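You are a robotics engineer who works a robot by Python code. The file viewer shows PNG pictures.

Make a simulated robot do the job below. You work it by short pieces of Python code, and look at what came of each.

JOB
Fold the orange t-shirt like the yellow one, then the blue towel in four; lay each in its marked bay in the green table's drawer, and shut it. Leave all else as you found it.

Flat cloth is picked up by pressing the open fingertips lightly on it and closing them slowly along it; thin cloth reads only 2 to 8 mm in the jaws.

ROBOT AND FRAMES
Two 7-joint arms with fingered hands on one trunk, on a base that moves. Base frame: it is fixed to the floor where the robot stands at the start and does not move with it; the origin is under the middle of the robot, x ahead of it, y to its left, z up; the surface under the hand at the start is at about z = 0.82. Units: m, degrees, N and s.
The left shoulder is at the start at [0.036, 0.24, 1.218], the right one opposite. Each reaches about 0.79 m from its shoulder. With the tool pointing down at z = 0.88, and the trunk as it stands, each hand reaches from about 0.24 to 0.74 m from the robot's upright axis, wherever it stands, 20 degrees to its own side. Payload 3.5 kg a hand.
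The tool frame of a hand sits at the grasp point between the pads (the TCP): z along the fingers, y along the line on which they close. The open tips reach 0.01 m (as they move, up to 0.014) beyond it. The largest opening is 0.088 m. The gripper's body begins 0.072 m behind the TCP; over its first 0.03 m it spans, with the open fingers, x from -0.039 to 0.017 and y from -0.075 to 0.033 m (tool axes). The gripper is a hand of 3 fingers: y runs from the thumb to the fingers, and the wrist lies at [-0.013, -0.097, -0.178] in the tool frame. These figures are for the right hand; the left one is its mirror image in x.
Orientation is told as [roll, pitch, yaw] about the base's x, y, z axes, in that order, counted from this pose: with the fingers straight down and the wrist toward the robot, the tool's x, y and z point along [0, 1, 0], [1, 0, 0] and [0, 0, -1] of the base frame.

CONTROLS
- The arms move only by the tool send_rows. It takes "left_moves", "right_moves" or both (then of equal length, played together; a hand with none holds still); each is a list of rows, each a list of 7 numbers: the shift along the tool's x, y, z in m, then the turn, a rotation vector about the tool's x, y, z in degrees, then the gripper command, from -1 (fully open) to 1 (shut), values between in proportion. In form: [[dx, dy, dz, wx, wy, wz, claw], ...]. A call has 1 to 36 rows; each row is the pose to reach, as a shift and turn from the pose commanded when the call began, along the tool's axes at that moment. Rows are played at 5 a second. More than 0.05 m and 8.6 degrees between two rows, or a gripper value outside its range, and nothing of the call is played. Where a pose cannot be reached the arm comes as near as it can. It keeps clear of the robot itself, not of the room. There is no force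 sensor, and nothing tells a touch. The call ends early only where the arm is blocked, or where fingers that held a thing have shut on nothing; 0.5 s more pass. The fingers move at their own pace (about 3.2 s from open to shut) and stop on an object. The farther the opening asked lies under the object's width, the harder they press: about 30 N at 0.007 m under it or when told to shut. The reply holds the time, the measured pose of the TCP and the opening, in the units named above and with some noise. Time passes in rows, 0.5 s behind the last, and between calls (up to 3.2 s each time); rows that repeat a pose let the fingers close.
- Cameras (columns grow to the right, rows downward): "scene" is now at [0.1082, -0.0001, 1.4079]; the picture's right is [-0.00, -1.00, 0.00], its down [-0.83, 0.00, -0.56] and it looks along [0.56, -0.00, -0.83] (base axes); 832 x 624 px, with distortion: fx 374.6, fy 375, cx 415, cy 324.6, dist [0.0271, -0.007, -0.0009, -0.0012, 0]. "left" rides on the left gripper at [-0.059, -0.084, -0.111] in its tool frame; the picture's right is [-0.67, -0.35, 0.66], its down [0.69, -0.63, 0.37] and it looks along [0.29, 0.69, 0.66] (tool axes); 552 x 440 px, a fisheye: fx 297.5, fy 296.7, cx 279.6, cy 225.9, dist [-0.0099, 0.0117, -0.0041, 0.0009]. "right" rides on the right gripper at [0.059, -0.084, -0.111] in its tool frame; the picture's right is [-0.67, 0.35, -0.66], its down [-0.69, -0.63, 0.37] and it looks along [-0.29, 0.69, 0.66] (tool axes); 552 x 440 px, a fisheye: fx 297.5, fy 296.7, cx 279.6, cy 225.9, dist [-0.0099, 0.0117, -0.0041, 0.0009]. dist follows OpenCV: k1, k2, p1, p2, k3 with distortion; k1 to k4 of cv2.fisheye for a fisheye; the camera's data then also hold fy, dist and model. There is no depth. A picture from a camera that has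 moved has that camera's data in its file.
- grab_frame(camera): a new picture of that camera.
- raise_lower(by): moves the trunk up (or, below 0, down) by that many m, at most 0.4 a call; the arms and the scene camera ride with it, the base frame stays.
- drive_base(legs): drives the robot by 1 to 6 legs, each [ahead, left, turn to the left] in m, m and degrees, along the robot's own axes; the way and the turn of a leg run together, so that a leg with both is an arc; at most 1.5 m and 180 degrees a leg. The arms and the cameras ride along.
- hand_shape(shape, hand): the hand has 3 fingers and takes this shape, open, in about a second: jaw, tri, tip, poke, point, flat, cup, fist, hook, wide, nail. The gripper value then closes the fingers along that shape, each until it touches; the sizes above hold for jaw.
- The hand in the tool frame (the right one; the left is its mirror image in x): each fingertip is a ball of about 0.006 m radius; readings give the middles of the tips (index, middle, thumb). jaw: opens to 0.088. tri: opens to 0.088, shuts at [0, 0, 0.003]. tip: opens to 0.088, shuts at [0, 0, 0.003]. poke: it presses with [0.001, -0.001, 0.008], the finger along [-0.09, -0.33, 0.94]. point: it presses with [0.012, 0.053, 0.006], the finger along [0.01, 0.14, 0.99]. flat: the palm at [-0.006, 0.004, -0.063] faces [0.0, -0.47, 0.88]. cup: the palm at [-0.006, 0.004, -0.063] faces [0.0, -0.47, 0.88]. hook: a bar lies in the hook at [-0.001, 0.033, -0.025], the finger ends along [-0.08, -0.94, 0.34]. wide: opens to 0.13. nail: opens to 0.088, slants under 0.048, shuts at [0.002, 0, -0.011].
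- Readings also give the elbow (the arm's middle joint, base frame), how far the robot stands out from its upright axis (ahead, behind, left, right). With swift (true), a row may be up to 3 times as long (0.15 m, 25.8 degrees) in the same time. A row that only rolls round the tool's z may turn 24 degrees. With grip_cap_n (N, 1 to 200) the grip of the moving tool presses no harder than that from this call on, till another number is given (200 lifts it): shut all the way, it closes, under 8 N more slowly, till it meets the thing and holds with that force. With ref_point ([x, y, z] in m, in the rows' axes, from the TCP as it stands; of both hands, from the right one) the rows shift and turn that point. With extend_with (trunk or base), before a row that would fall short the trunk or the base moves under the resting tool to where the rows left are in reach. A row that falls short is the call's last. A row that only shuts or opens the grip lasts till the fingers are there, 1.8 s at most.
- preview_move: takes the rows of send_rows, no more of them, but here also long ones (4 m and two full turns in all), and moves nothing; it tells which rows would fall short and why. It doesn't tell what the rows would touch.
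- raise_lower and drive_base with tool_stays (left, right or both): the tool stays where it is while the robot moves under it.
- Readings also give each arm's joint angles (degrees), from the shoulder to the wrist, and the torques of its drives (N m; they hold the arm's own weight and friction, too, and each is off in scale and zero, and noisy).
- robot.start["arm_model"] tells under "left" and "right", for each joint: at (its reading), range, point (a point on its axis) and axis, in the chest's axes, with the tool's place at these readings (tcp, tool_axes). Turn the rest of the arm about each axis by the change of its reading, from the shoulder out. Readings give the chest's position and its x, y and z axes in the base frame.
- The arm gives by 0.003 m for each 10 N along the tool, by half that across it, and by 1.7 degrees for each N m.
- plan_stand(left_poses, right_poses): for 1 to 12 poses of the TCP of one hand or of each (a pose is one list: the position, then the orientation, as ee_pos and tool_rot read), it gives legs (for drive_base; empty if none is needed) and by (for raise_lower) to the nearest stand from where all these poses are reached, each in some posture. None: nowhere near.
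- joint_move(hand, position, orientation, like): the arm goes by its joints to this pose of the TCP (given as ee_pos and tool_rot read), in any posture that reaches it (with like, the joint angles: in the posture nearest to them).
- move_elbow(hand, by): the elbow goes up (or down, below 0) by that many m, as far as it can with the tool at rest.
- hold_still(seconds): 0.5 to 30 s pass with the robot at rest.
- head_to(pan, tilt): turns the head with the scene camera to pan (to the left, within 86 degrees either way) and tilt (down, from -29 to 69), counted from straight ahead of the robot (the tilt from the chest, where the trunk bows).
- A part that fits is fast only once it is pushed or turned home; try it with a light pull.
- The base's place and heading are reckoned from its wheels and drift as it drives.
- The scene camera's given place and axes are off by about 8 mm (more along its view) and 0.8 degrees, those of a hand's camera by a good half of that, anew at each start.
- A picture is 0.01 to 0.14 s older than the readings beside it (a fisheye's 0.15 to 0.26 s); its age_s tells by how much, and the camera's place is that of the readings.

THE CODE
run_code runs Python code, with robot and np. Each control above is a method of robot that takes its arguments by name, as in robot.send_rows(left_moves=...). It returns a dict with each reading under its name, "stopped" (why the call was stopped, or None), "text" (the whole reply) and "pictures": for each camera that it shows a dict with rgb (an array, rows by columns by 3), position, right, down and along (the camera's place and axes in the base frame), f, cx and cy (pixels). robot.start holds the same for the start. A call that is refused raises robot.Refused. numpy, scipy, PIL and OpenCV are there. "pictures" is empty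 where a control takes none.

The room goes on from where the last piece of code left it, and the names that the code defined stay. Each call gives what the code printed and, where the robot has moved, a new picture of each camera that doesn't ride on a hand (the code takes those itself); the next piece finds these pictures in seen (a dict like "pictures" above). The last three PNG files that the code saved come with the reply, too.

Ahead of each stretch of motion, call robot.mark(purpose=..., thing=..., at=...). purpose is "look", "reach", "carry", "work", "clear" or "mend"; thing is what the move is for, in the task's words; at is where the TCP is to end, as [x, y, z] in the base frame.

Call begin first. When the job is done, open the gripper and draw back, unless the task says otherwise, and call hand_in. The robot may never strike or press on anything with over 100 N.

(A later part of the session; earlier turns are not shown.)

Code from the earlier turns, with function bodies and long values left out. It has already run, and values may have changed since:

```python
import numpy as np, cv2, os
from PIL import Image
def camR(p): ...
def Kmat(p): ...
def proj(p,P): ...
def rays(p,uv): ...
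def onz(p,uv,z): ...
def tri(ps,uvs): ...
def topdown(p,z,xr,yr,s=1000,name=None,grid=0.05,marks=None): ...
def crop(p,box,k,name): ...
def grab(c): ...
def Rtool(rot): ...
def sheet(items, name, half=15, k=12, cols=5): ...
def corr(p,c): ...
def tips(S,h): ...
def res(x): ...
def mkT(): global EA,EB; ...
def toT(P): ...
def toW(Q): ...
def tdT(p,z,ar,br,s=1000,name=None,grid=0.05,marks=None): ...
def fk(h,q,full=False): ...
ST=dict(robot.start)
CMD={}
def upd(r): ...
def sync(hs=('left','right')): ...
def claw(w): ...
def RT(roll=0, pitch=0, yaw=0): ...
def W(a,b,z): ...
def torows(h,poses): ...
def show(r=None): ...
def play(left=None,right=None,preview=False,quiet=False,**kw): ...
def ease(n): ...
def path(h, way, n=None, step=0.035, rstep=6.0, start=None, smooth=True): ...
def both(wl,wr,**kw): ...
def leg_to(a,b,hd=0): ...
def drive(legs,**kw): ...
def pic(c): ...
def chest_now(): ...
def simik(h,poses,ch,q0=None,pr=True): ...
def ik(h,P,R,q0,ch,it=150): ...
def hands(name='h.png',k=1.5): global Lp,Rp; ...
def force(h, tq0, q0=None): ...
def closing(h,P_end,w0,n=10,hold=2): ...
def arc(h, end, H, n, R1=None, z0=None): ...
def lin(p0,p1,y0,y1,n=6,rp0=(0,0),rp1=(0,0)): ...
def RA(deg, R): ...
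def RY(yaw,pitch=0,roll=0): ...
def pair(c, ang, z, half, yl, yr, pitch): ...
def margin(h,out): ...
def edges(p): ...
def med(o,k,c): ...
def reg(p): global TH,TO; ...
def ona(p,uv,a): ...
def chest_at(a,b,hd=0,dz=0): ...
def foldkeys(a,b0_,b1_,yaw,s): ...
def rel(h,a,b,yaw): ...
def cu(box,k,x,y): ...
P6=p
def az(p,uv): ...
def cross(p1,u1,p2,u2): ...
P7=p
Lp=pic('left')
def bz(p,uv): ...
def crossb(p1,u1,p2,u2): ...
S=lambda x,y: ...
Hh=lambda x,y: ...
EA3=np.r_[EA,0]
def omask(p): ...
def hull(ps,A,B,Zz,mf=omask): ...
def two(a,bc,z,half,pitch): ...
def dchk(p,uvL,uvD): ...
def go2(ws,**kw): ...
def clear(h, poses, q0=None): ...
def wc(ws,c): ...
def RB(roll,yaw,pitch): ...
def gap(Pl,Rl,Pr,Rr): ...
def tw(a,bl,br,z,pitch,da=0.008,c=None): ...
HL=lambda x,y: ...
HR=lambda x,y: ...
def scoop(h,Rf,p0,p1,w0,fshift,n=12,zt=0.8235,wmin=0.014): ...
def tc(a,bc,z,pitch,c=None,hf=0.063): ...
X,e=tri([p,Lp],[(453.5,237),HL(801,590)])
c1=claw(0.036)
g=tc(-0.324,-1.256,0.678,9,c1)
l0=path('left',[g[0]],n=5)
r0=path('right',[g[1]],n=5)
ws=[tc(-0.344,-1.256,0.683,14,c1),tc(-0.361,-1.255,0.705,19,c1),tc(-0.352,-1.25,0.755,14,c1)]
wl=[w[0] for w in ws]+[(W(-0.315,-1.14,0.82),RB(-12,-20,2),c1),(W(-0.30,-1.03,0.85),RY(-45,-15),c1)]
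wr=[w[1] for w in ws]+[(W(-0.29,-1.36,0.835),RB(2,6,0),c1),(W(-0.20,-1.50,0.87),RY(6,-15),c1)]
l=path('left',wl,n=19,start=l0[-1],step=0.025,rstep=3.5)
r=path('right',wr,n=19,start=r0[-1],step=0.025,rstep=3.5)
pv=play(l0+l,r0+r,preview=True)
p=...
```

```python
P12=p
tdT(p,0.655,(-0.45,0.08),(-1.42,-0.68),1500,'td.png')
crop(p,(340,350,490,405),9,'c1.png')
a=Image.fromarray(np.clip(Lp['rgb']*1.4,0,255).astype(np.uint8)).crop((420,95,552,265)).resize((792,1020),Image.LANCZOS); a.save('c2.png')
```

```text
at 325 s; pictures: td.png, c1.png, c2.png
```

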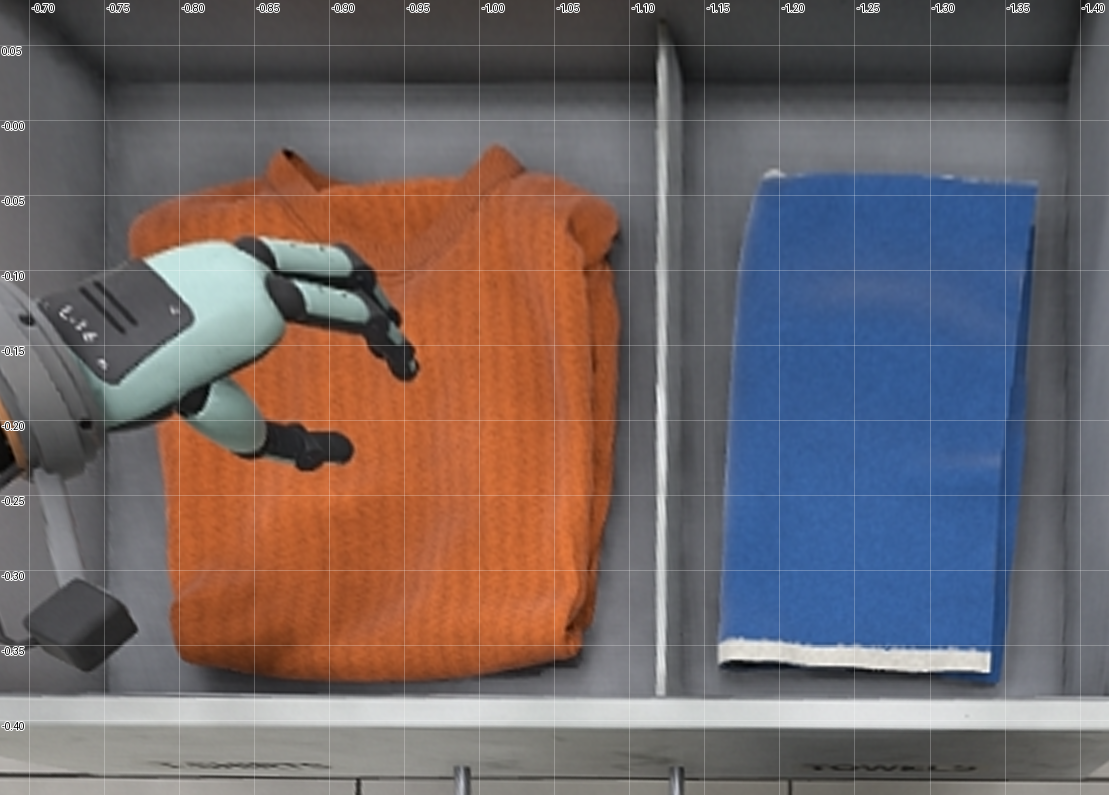

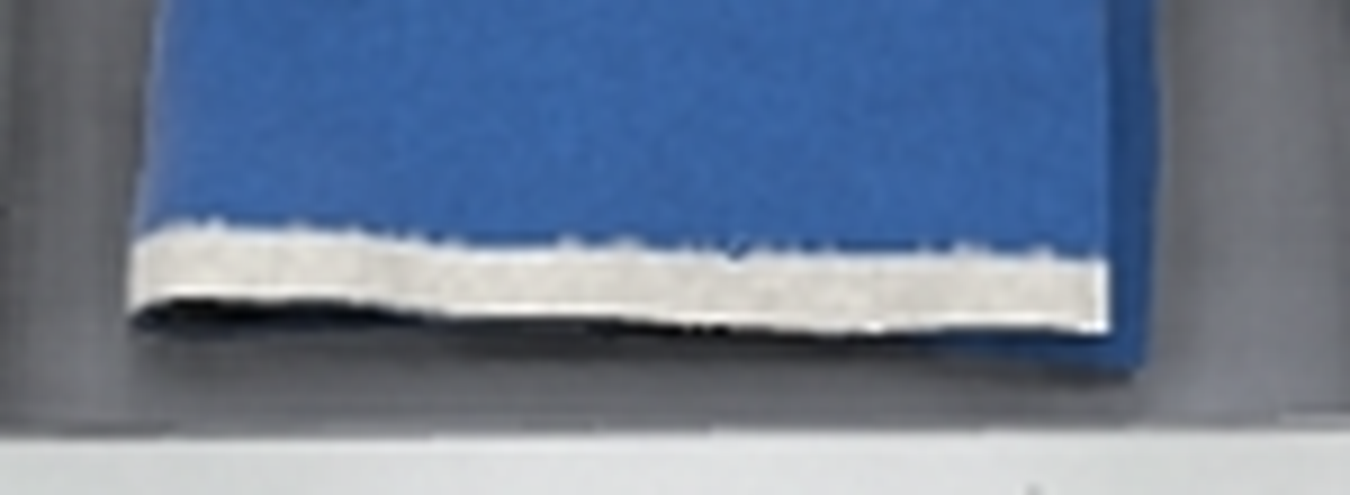

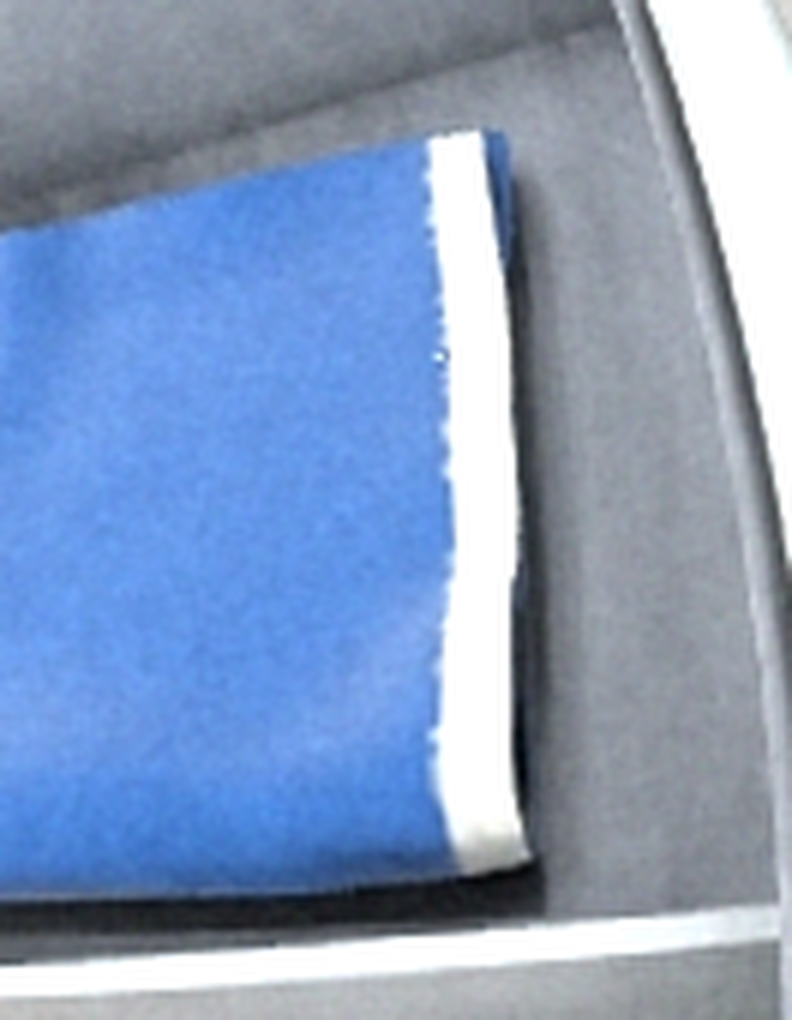

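```python
RP=RY(-12,-48)
wl=[(W(-0.40,-0.975,0.842),RY(-58,-24),0.6),(W(-0.475,-0.955,0.815),RY(-58,-30),0.9),(W(-0.495,-0.985,0.765),RY(-42,-40),1.0),(W(-0.475,-1.055,0.722),RP,1.0)]
l=path('left',wl,step=0.026,rstep=5)
clear('left',l)
push=path('left',[(W(-0.445,-1.06,0.72),RP),(W(-0.045,-1.06,0.72),RY(-5,-52))],start=l[-1],n=22)
o=simik('left',push[::4]+[(W(-0.012,-1.06,0.72),RY(-5,-52))],chest_now(),q0=simik('left',l,chest_now(),pr=False)[-1][0])
pv=play(l+push,None,preview=True)
```

```text
left [-0.312 -1.021  0.85 ] e0.000 [ 15.  94. -24. 135.  73. -22.  16.] cam 0.114 body 0.130 thumb 0.111 forearm 0.151 elb [-0.59 -0.72  1.09]
left [-0.328 -1.011  0.849] e0.000 [ 11. 102. -26. 135.  79.  -9.   4.] cam 0.112 body 0.123 thumb 0.101 forearm 0.146 elb [-0.6  -0.72  1.13]
left [-0.346 -1.     0.848] e0.000 [ 19. 110. -41. 136.  41.   6.  33.] cam 0.111 body 0.116 thumb 0.091 forearm 0.140 elb [-0.6  -0.73  1.16]
left [-0.367 -0.989  0.846] e0.000 [ 16. 115. -45. 136.  45.  17.  19.] cam 0.112 body 0.109 thumb 0.081 forearm 0.134 elb [-0.6  -0.74  1.19]
left [-0.391 -0.978  0.843] e0.000 [ 14. 118. -49. 136.  41.  29.  12.] cam 0.115 body 0.104 thumb 0.074 forearm 0.129 elb [-0.61 -0.74  1.2 ]
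left [-0.419 -0.969  0.838] e0.000 [ 12. 120. -56. 136.  39.  39.   2.] cam 0.124 body 0.104 thumb 0.071 forearm 0.126 elb [-0.61 -0.75  1.21]
left [-0.452 -0.96   0.828] e0.000 [ 10. 121. -63. 136.  37.  48.  -9.] cam 0.140 body 0.111 thumb 0.079 forearm 0.127 elb [-0.61 -0.75  1.21]
left [-0.475 -0.955  0.815] e0.000 [  8. 118. -68. 134.  33.  54. -16.] cam 0.151 body 0.118 thumb 0.088 forearm 0.128 elb [-0.61 -0.74  1.2 ]
left [-0.485 -0.96   0.8  ] e0.000 [  6. 113. -72. 134.  38.  58. -27.] cam 0.159 body 0.125 thumb 0.095 forearm 0.131 elb [-0.62 -0.73  1.17]
left [-0.492 -0.971  0.781] e0.000 [  4. 106. -75. 133.  43.  61. -37.] cam 0.167 body 0.134 thumb 0.105 forearm 0.138 elb [-0.63 -0.72  1.13]
left [-0.495 -0.984  0.766] e0.000 [  2.  99. -76. 131.  46.  65. -46.] cam 0.173 body 0.143 thumb 0.113 forearm 0.146 elb [-0.63 -0.72  1.1 ]
left [-0.495 -0.995  0.755] e0.000 [ -0.  93. -76. 131.  50.  68. -55.] cam 0.177 body 0.151 thumb 0.117 forearm 0.156 elb [-0.65 -0.72  1.07]
left [-0.494 -1.007  0.746] e0.000 [ -2.  87. -75. 131.  53.  70. -62.] cam 0.179 body 0.156 thumb 0.120 forearm 0.166 elb [-0.66 -0.72  1.04]
left [-0.491 -1.018  0.738] e0.000 [ -4.  81. -74. 130.  56.  73. -69.] cam 0.179 body 0.159 thumb 0.121 forearm 0.173 elb [-0.67 -0.72  1.01]
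left [-0.488 -1.029  0.731] e0.000 [ -6.  75. -73. 130.  57.  75. -75.] cam 0.176 body 0.159 thumb 0.120 forearm 0.177 elb [-0.68 -0.73  0.98]
left [-0.484 -1.039  0.727] e0.000 [ -7.  70. -72. 129.  58.  77. -79.] cam 0.172 body 0.158 thumb 0.117 forearm 0.179 elb [-0.69 -0.74  0.96]
left [-0.479 -1.048  0.724] e0.000 [ -7.  66. -71. 128.  59.  79. -83.] cam 0.166 body 0.156 thumb 0.114 forearm 0.179 elb [-0.7  -0.75  0.94]
left [-0.475 -1.055  0.722] e0.000 [ -8.  62. -70. 127.  59.  80. -85.] cam 0.161 body 0.153 thumb 0.110 forearm 0.178 elb [-0.71 -0.76  0.93]
left [-0.464 -1.057  0.721] e 0.000 [ -6.  61. -69. 127.  61.  79. -86.] elb [-0.7  -0.77  0.92]
left [-0.401 -1.06   0.72 ] e 0.000 [  2.  60. -66. 126.  73.  75. -87.] elb [-0.66 -0.77  0.91]
left [-0.311 -1.06   0.72 ] e 0.000 [ 14.  57. -63. 119.  87.  70. -86.] elb [-0.61 -0.78  0.89]
left [-0.212 -1.06   0.72 ] e 0.000 [ 27.  52. -61. 107.  98.  64. -82.] elb [-0.55 -0.8   0.89]
left [-0.121 -1.06   0.72 ] e 0.000 [ 38.  46. -60.  90. 104.  57. -76.] elb [-0.49 -0.84  0.88]
left [-0.056 -1.06   0.72 ] e 0.000 [ 46.  40. -61.  74. 104.  50. -68.] elb [-0.46 -0.87  0.89]
left [-0.012 -1.06   0.72 ] e 0.000 [ 52.  35. -61.  60. 102.  45. -58.] elb [-0.43 -0.91  0.89]
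every row is in reach
at 325 s; pictures: scene
```

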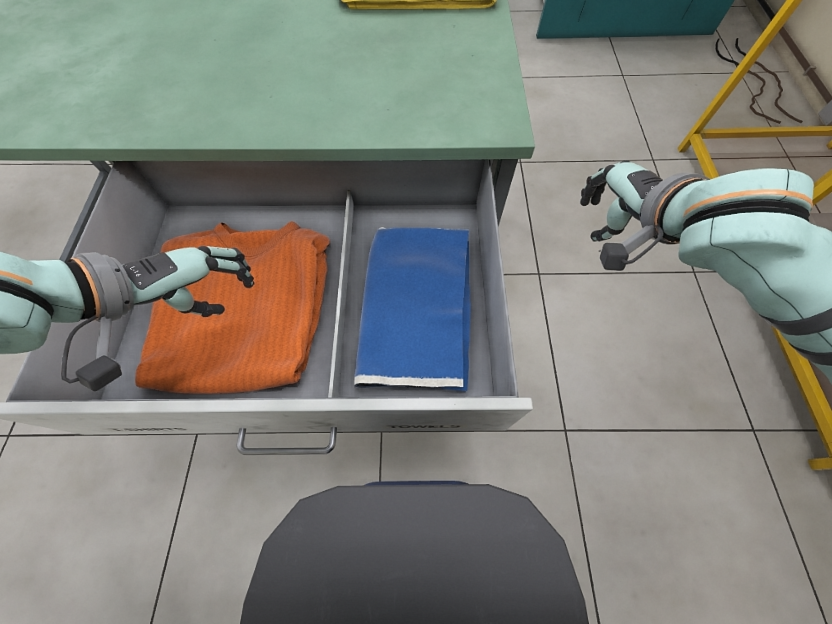

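```python
best=None
for yw in(-30,-45,-58):
  for pt in(-35,-50,-62):
    for bb in(-0.93,-0.97):
        wl=[(W(-0.39,bb-0.01,0.838),RY(yw-2,pt+10),0.6),(W(-0.47,bb,0.815),RY(yw,pt),0.9),(W(-0.488,bb-0.03,0.765),RY(yw*0.7,(pt-50)/2),1.0),(W(-0.472,-1.055,0.722),RP,1.0)]
        l_=path('left',wl,step=0.026,rstep=5); o=simik('left',l_,chest_now(),pr=False)
        Q=np.array([ST['left_joint angles']]+[x[0] for x in o]); e=max(x[1] for x in o); tot=np.abs(np.diff(Q,axis=0)).sum(0)
        cost=tot[:4].sum()+0.4*tot[4:].sum()
        print(yw,pt,bb,'e%.3f'%e,'q4max',Q[:,3].max().round(),'elbz',max(x[2][3][2] for x in o).round(2),cost.round())
        if e<0.001 and Q[:,3].max()<139 and (best is None or cost<best[0]): best=(cost,l_,(yw,pt,bb))
print(best[2]); l=best[1]; clear('left',l[::2])
push=path('left',[(W(-0.447,-1.06,0.72),RP),(W(-0.045,-1.06,0.72),RY(-5,-52))],start=l[-1],n=22)
pv=play(l+push,None,preview=True)
```

```text
-30 -35 -0.93 e0.000 q4max 139.0 elbz 1.11 365.0
-30 -35 -0.97 e0.006 q4max 143.0 elbz 1.15 485.0
-30 -50 -0.93 e0.000 q4max 135.0 elbz 1.09 326.0
-30 -50 -0.97 e0.000 q4max 139.0 elbz 1.07 306.0
-30 -62 -0.93 e0.000 q4max 134.0 elbz 1.08 320.0
-30 -62 -0.97 e0.000 q4max 136.0 elbz 1.07 293.0
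-45 -35 -0.93 e0.000 q4max 134.0 elbz 1.22 289.0
-45 -35 -0.97 e0.000 q4max 137.0 elbz 1.14 370.0
-45 -50 -0.93 e0.000 q4max 134.0 elbz 1.19 327.0
-45 -50 -0.97 e0.000 q4max 135.0 elbz 1.11 307.0
-45 -62 -0.93 e0.000 q4max 134.0 elbz 1.15 314.0
-45 -62 -0.97 e0.000 q4max 134.0 elbz 1.1 292.0
-58 -35 -0.93 e0.000 q4max 134.0 elbz 1.13 427.0
-58 -35 -0.97 e0.000 q4max 134.0 elbz 1.13 413.0
-58 -50 -0.93 e0.000 q4max 134.0 elbz 1.12 458.0
-58 -50 -0.97 e0.000 q4max 134.0 elbz 1.16 349.0
-58 -62 -0.93 e0.017 q4max 134.0 elbz 1.11 548.0
-58 -62 -0.97 e0.000 q4max 134.0 elbz 1.14 365.0
(-45, -35, -0.93)
left [-0.308 -1.015  0.85 ] e0.000 [ 14.  94. -23. 134.  72. -22.  18.] cam 0.114 body 0.131 thumb 0.113 forearm 0.152 elb [-0.6  -0.72  1.09]
left [-0.334 -0.979  0.847] e0.000 [ -2. 112. -21. 133.  70.   9.   6.] cam 0.108 body 0.116 thumb 0.094 forearm 0.139 elb [-0.6  -0.73  1.18]
left [-0.373 -0.947  0.841] e0.000 [ -5. 123. -36. 133.  61.  37.  -5.] cam 0.109 body 0.101 thumb 0.072 forearm 0.127 elb [-0.59 -0.76  1.22]
left [-0.432 -0.933  0.83 ] e0.000 [ -7. 123. -52. 134.  51.  58. -21.] cam 0.134 body 0.108 thumb 0.072 forearm 0.130 elb [-0.6  -0.75  1.21]
left [-0.476 -0.932  0.805] e0.000 [-11. 113. -60. 132.  44.  71. -36.] cam 0.163 body 0.133 thumb 0.098 forearm 0.147 elb [-0.62 -0.73  1.17]
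left [-0.488 -0.96   0.765] e0.000 [-13.  95. -62. 130.  49.  72. -50.] cam 0.174 body 0.150 thumb 0.114 forearm 0.162 elb [-0.66 -0.71  1.09]
left [-0.485 -0.997  0.741] e0.000 [-14.  80. -62. 130.  55.  72. -65.] cam 0.173 body 0.156 thumb 0.117 forearm 0.174 elb [-0.7  -0.73  1.01]
left [-0.477 -1.038  0.726] e0.000 [-15.  65. -61. 128.  59.  72. -78.] cam 0.164 body 0.153 thumb 0.111 forearm 0.177 elb [-0.73 -0.76  0.95]
every row is in reach
at 325 s; pictures: scene
```

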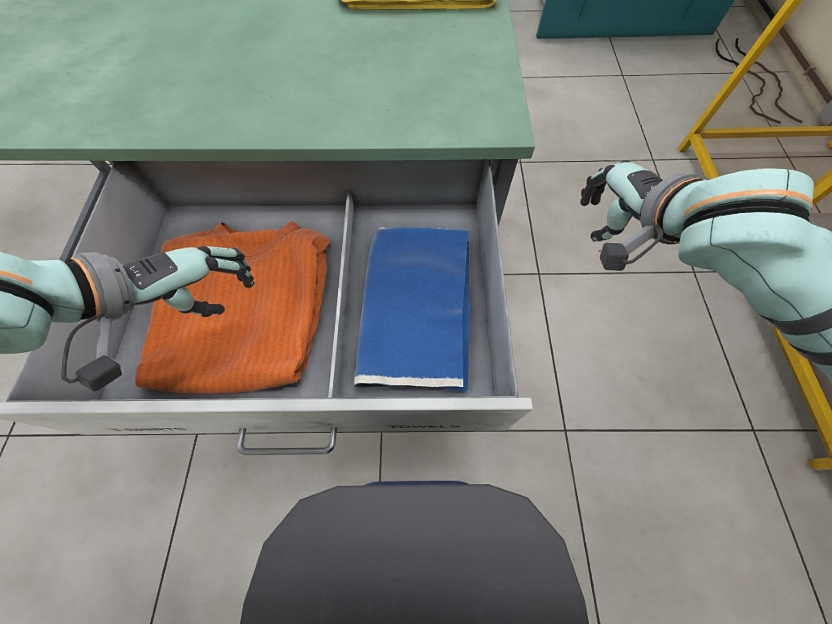

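```python
yw,pt,bb=-34,-50,-0.965
wl=[(W(-0.39,bb-0.01,0.845),RY(yw-2,pt+10),0.6),(W(-0.472,bb,0.82),RY(yw,pt),0.9),(W(-0.488,bb-0.03,0.765),RY(yw*0.7,(pt-50)/2),1.0),(W(-0.470,-1.055,0.722),RP,1.0)]
l=path('left',wl,step=0.026,rstep=5); clear('left',l)
push=path('left',[(W(-0.447,-1.06,0.72),RP),(W(-0.048,-1.06,0.72),RY(-5,-52))],start=l[-1],n=22)
pv=play(l+push,None,preview=True)
if 'every row' in pv['text']:
    robot.mark(purpose='reach',thing='drawer front',at=list(map(float,l[-1][0])))
    r_=play(l,None)
    if not r_['stopped'] and np.linalg.norm(np.array(ST['left_ee_pos'])-l[-1][0])<0.006:
        robot.mark(purpose='work',thing='drawer (push shut)',at=list(map(float,W(-0.015,-1.06,0.72))))
        play(push,None)
    p=pic('scene'); Lp=pic('left'); crop(Lp,(0,0,552,440),1.8,'h.png')
```

```text
left [-0.307 -1.022  0.85 ] e0.000 [ 12.  91. -20. 135.  66. -24.  24.] cam 0.111 body 0.129 thumb 0.111 forearm 0.148 elb [-0.6  -0.72  1.07]
left [-0.317 -1.013  0.85 ] e0.000 [ -0.  92. -12. 136.  58. -17.  26.] cam 0.105 body 0.118 thumb 0.101 forearm 0.138 elb [-0.62 -0.72  1.08]
left [-0.33  -1.002  0.849] e0.000 [-15.  89.  -1. 136.  52. -12.  25.] cam 0.099 body 0.107 thumb 0.089 forearm 0.127 elb [-0.65 -0.71  1.07]
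left [-0.346 -0.992  0.848] e0.000 [-27.  84.   7. 137.  47.  -5.  21.] cam 0.096 body 0.096 thumb 0.075 forearm 0.117 elb [-0.69 -0.72  1.06]
left [-0.366 -0.982  0.847] e0.000 [-36.  79.  10. 137.  42.   3.  16.] cam 0.098 body 0.089 thumb 0.063 forearm 0.112 elb [-0.72 -0.72  1.06]
left [-0.388 -0.975  0.845] e0.000 [-43.  74.  11. 137.  37.  13.  11.] cam 0.105 body 0.089 thumb 0.058 forearm 0.112 elb [-0.76 -0.73  1.05]
left [-0.419 -0.97   0.84 ] e0.000 [-50.  71.  10. 137.  30.  23.   6.] cam 0.124 body 0.101 thumb 0.066 forearm 0.125 elb [-0.79 -0.75  1.06]
left [-0.453 -0.966  0.831] e0.000 [-55.  67.   6. 135.  22.  35.   1.] cam 0.149 body 0.123 thumb 0.086 forearm 0.145 elb [-0.81 -0.76  1.06]
left [-0.474 -0.965  0.818] e0.000 [-55.  64.   2. 132.  16.  42.  -2.] cam 0.164 body 0.138 thumb 0.101 forearm 0.158 elb [-0.83 -0.77  1.05]
left [-0.484 -0.976  0.793] e0.000 [-52.  56.  -5. 131.  15.  40.  -6.] cam 0.172 body 0.150 thumb 0.111 forearm 0.170 elb [-0.85 -0.79  1.03]
left [-0.488 -0.993  0.767] e0.000 [-49.  48. -11. 129.  14.  37. -10.] cam 0.177 body 0.158 thumb 0.118 forearm 0.178 elb [-0.87 -0.82  0.99]
left [-0.487 -1.009  0.751] e0.000 [-48.  41. -14. 128.  14.  33. -13.] cam 0.175 body 0.159 thumb 0.119 forearm 0.181 elb [-0.88 -0.85  0.97]
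left [-0.482 -1.026  0.738] e0.000 [-46.  34. -16. 127.  14.  30. -16.] cam 0.170 body 0.157 thumb 0.116 forearm 0.181 elb [-0.89 -0.88  0.95]
left [-0.476 -1.042  0.728] e0.000 [-45.  28. -18. 126.  14.  27. -19.] cam 0.163 body 0.153 thumb 0.111 forearm 0.177 elb [-0.89 -0.9   0.93]
left [-0.47  -1.055  0.722] e0.000 [-44.  23. -20. 126.  13.  25. -21.] cam 0.156 body 0.148 thumb 0.105 forearm 0.173 elb [-0.89 -0.93  0.92]
every row is in reach
left T [-0.4707 -1.056   0.7221] err [-0.0009 -0.0008  0.0001] w 0.0 q [-44.7, 23.3, -19.7, 125.9, 14.0, 24.5, -21.4] tq [-5.01, 2.41, 0.26, 4.73, -0.14, 0.32, 0.0] elbowT [-0.896 -0.928  0.919]
right T [-0.2005 -1.5     0.8697] err [-0.0005  0.0001 -0.0003] w 0.0347 q [31.8, 55.9, -17.5, 128.1, 55.0, -88.7, 71.2] tq [5.65, 7.27, 5.16, 3.33, -0.33, 0.13, 0.0] elbowT [-0.522 -1.727  0.924]
t 328.2 base T [-0.7236 -1.257 ] -0.4 chest [-0.3994, -0.4484, 1.0876] [-0.168, 0.286] stopped None
left T [-0.0487 -1.0596  0.7201] err [-0.0006  0.0005  0.0001] w 0.0002 q [28.6, 5.4, 1.3, 72.0, 19.0, 2.3, -14.9] tq [9.08, 1.76, 0.9, 5.56, -0.11, 0.51, -0.02] elbowT [-0.532 -1.003  0.799]
right T [-0.2004 -1.5002  0.8697] err [-0.0005 -0.0001 -0.0003] w 0.0347 q [31.6, 56.0, -17.4, 128.5, 55.0, -88.8, 71.4] tq [5.46, 7.49, 5.36, 3.02, -0.29, 0.1, 0.01] elbowT [-0.523 -1.728  0.924]
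t 333.0 base T [-0.7236 -1.257 ] -0.4 chest [-0.3978, -0.4489, 1.0876] [-0.168, 0.286] stopped None
at 333 s; pictures: scene, h.png
```

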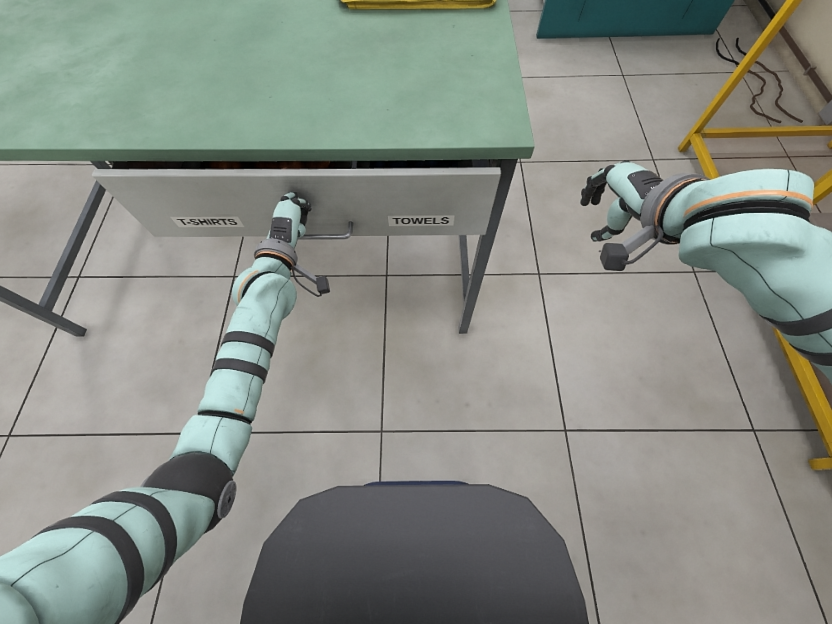

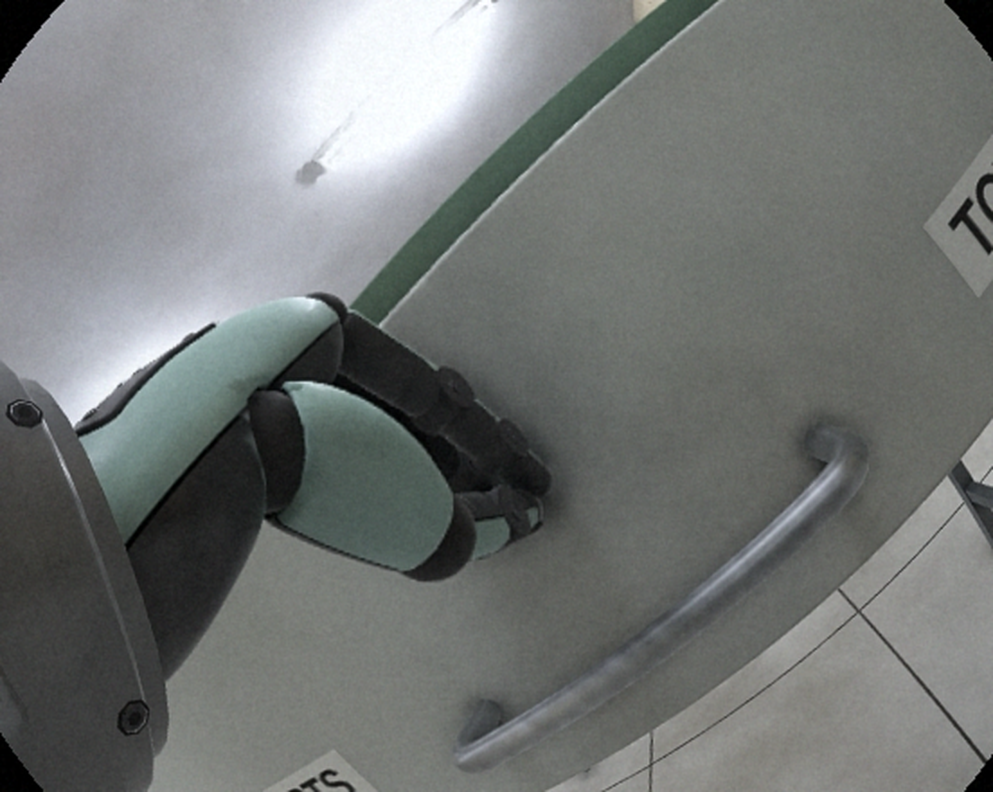

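```python
for a,n in[(-0.012,6),(-0.006,2),(0.0,2)]:
    E=W(a,-1.06,0.72)
    r_=play(path('left',[(E,None)],n=n),None,quiet=True)
    e=np.array(ST['left_ee_pos'])-E
    print(a,'err a %.4f z %.4f'%(e@EA3,e[2]),toT(ST['left_ee_pos'])[0],ST['left_joint torques'],r_['stopped'])
    if e@EA3<-0.003 or r_['stopped']: break
p=pic('scene'); Lp=pic('left'); crop(Lp,(0,0,552,440),1.8,'h.png'); crop(p,(70,130,560,260),3,'c1.png')
```

```text
-0.012 err a -0.0032 z 0.0014 [-0.0152 -1.0596  0.7214] [12.11, 1.7, 1.33, 5.8, -0.11, 0.26, -0.03] None
at 335 s; pictures: scene, h.png, c1.png
```

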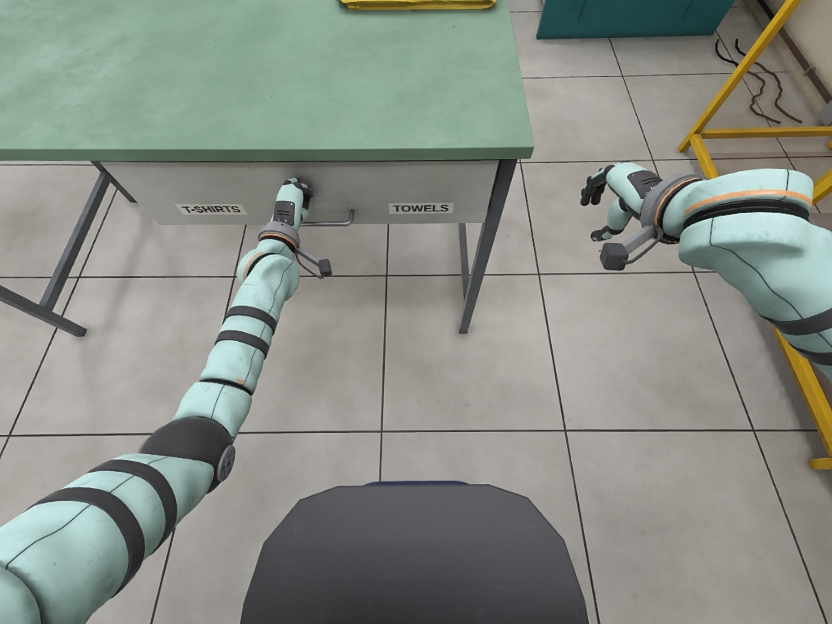

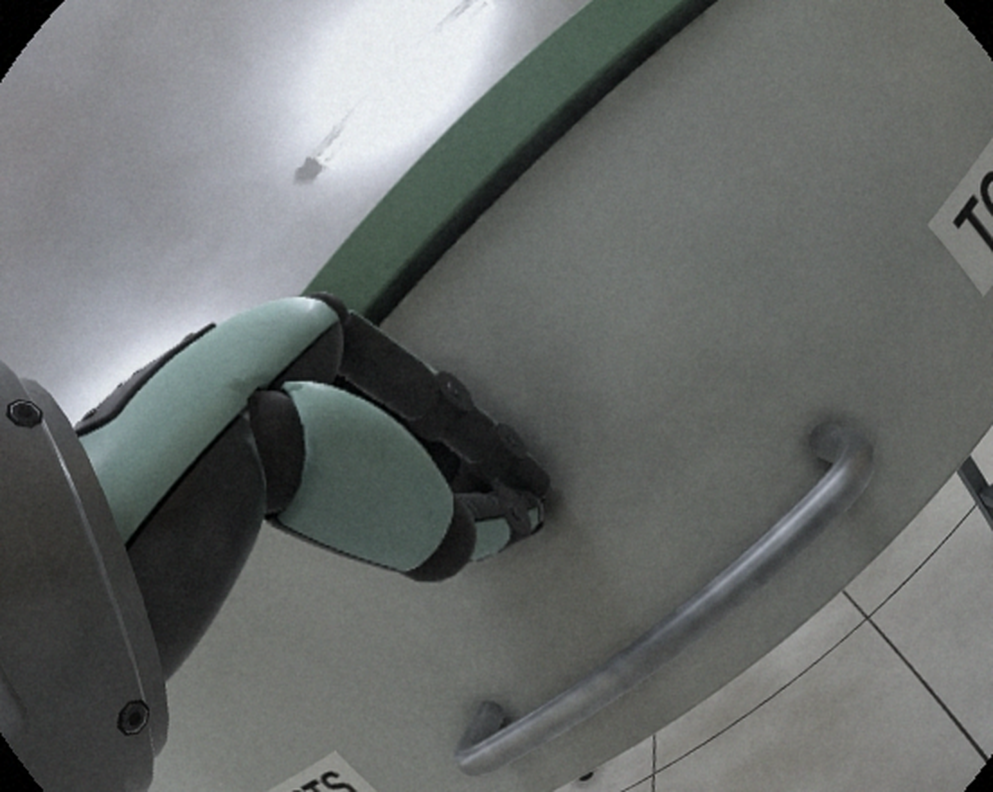

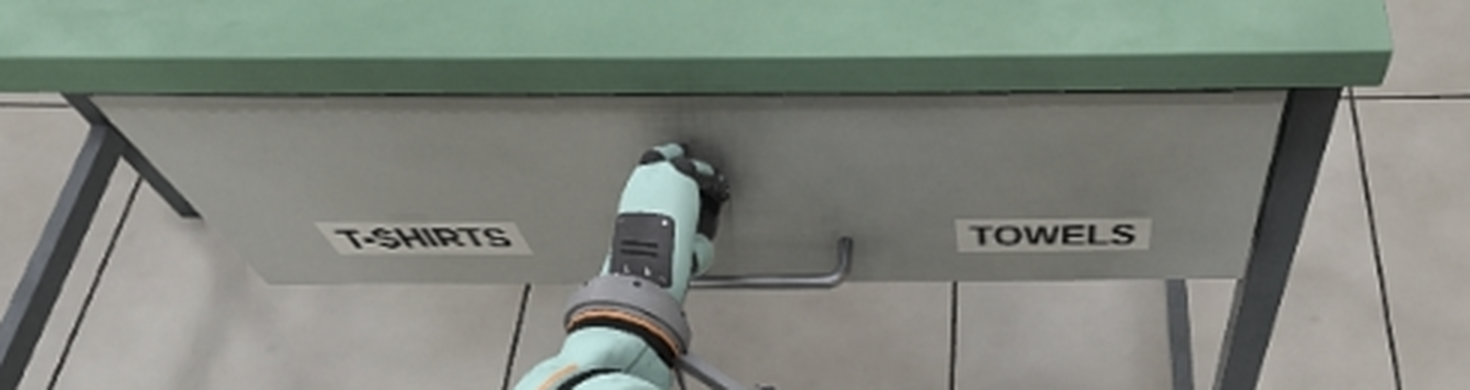

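```python
E=W(-0.22,-1.04,0.76)
robot.mark(purpose='clear',thing='drawer',at=list(map(float,E)))
l=path('left',[(W(-0.06,-1.058,0.727),None,0.7),(E,RY(-5,-50),-1.0)],n=12)
r=path('right',[(CMD['right'][0],None,-1.0)],n=12)
play(l,r)
p=pic('scene'); Lp=pic('left'); crop(p,(70,130,560,260),3,'c1.png'); crop(Lp,(0,0,552,440),1.8,'h.png')
print('labels',ona(p,[(388,203),(453,213)],-0.005).round(3),' start', ona(P7 if False else P6,[(628,208.5)],-0.005).round(3))
tdT(p,0.83,(0.3,0.5),(-1.5,-1.0),1500,'td.png')
```

```text
left T [-0.2207 -1.0403  0.7595] err [-0.0008 -0.0001 -0.0005] w 0.081 q [-3.7, 1.9, -1.0, 115.1, 23.9, -14.5, -14.5] tq [2.7, 0.29, 0.19, 5.47, 0.02, 0.45, 0.05] elbowT [-0.706 -1.007  0.783]
right T [-0.2005 -1.5001  0.8696] err [-0.0005 -0.     -0.0004] w 0.0798 q [31.6, 56.0, -17.4, 128.3, 54.9, -88.7, 71.3] tq [6.23, 6.69, 5.18, 2.91, -0.29, 0.09, 0.02] elbowT [-0.523 -1.727  0.924]
t 337.5 base T [-0.7236 -1.257 ] -0.4 chest [-0.3985, -0.4486, 1.0878] [-0.168, 0.286] stopped None
labels [[-0.005 -1.211  0.692]
 [-0.005 -1.342  0.662]]  start [[-0.005 -1.218  0.688]]
at 338 s; pictures: scene, c1.png, h.png, td.png
```

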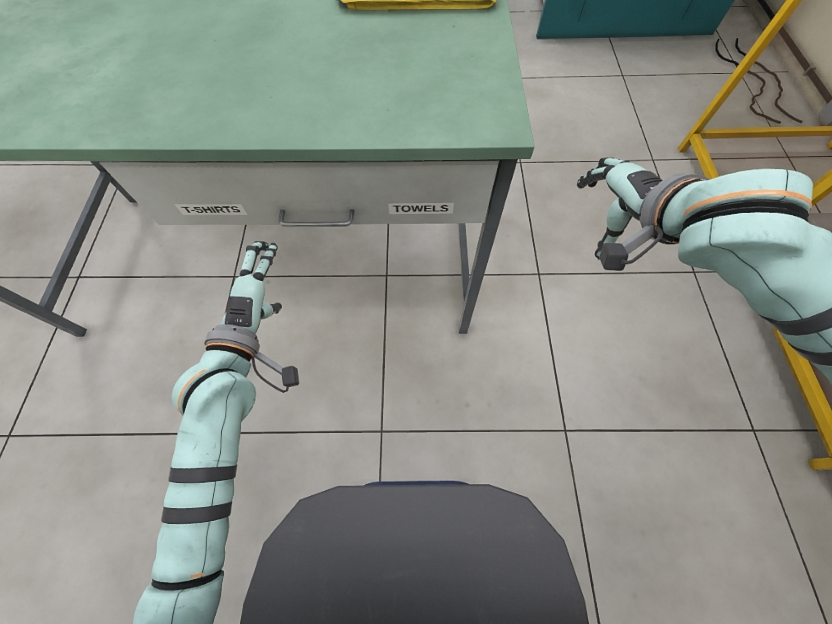

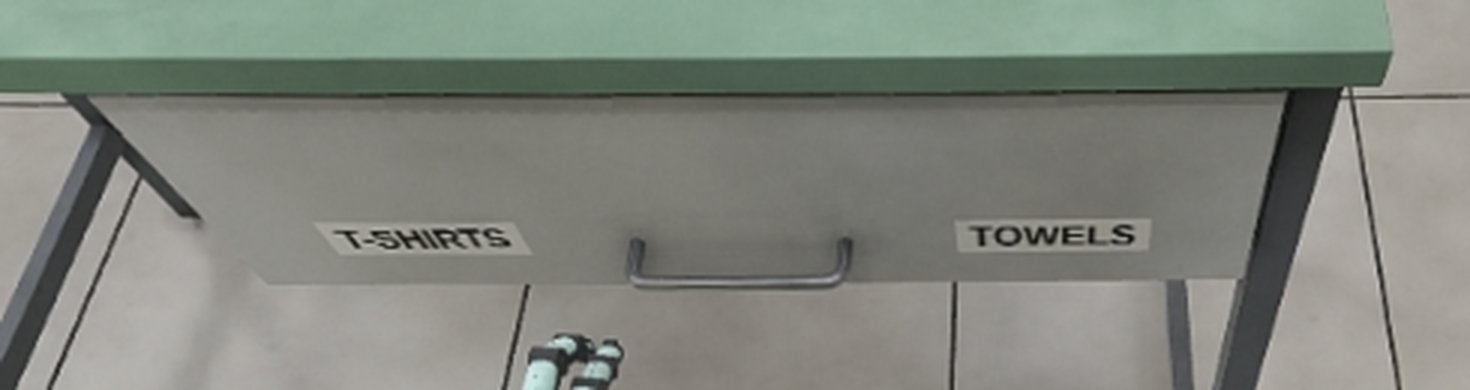

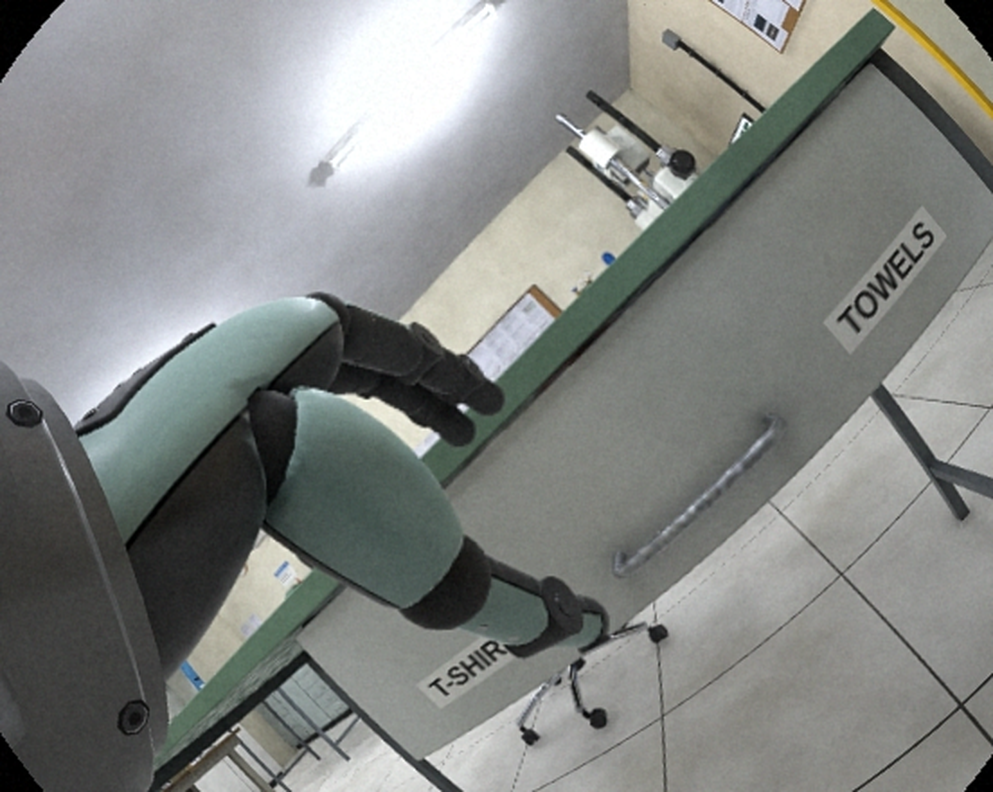

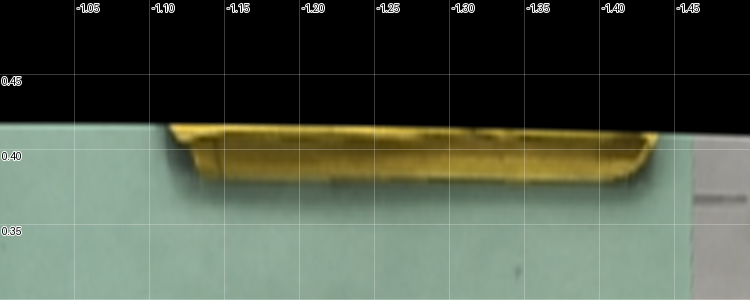

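Request:
hand_in()

```text
Handed in.
```

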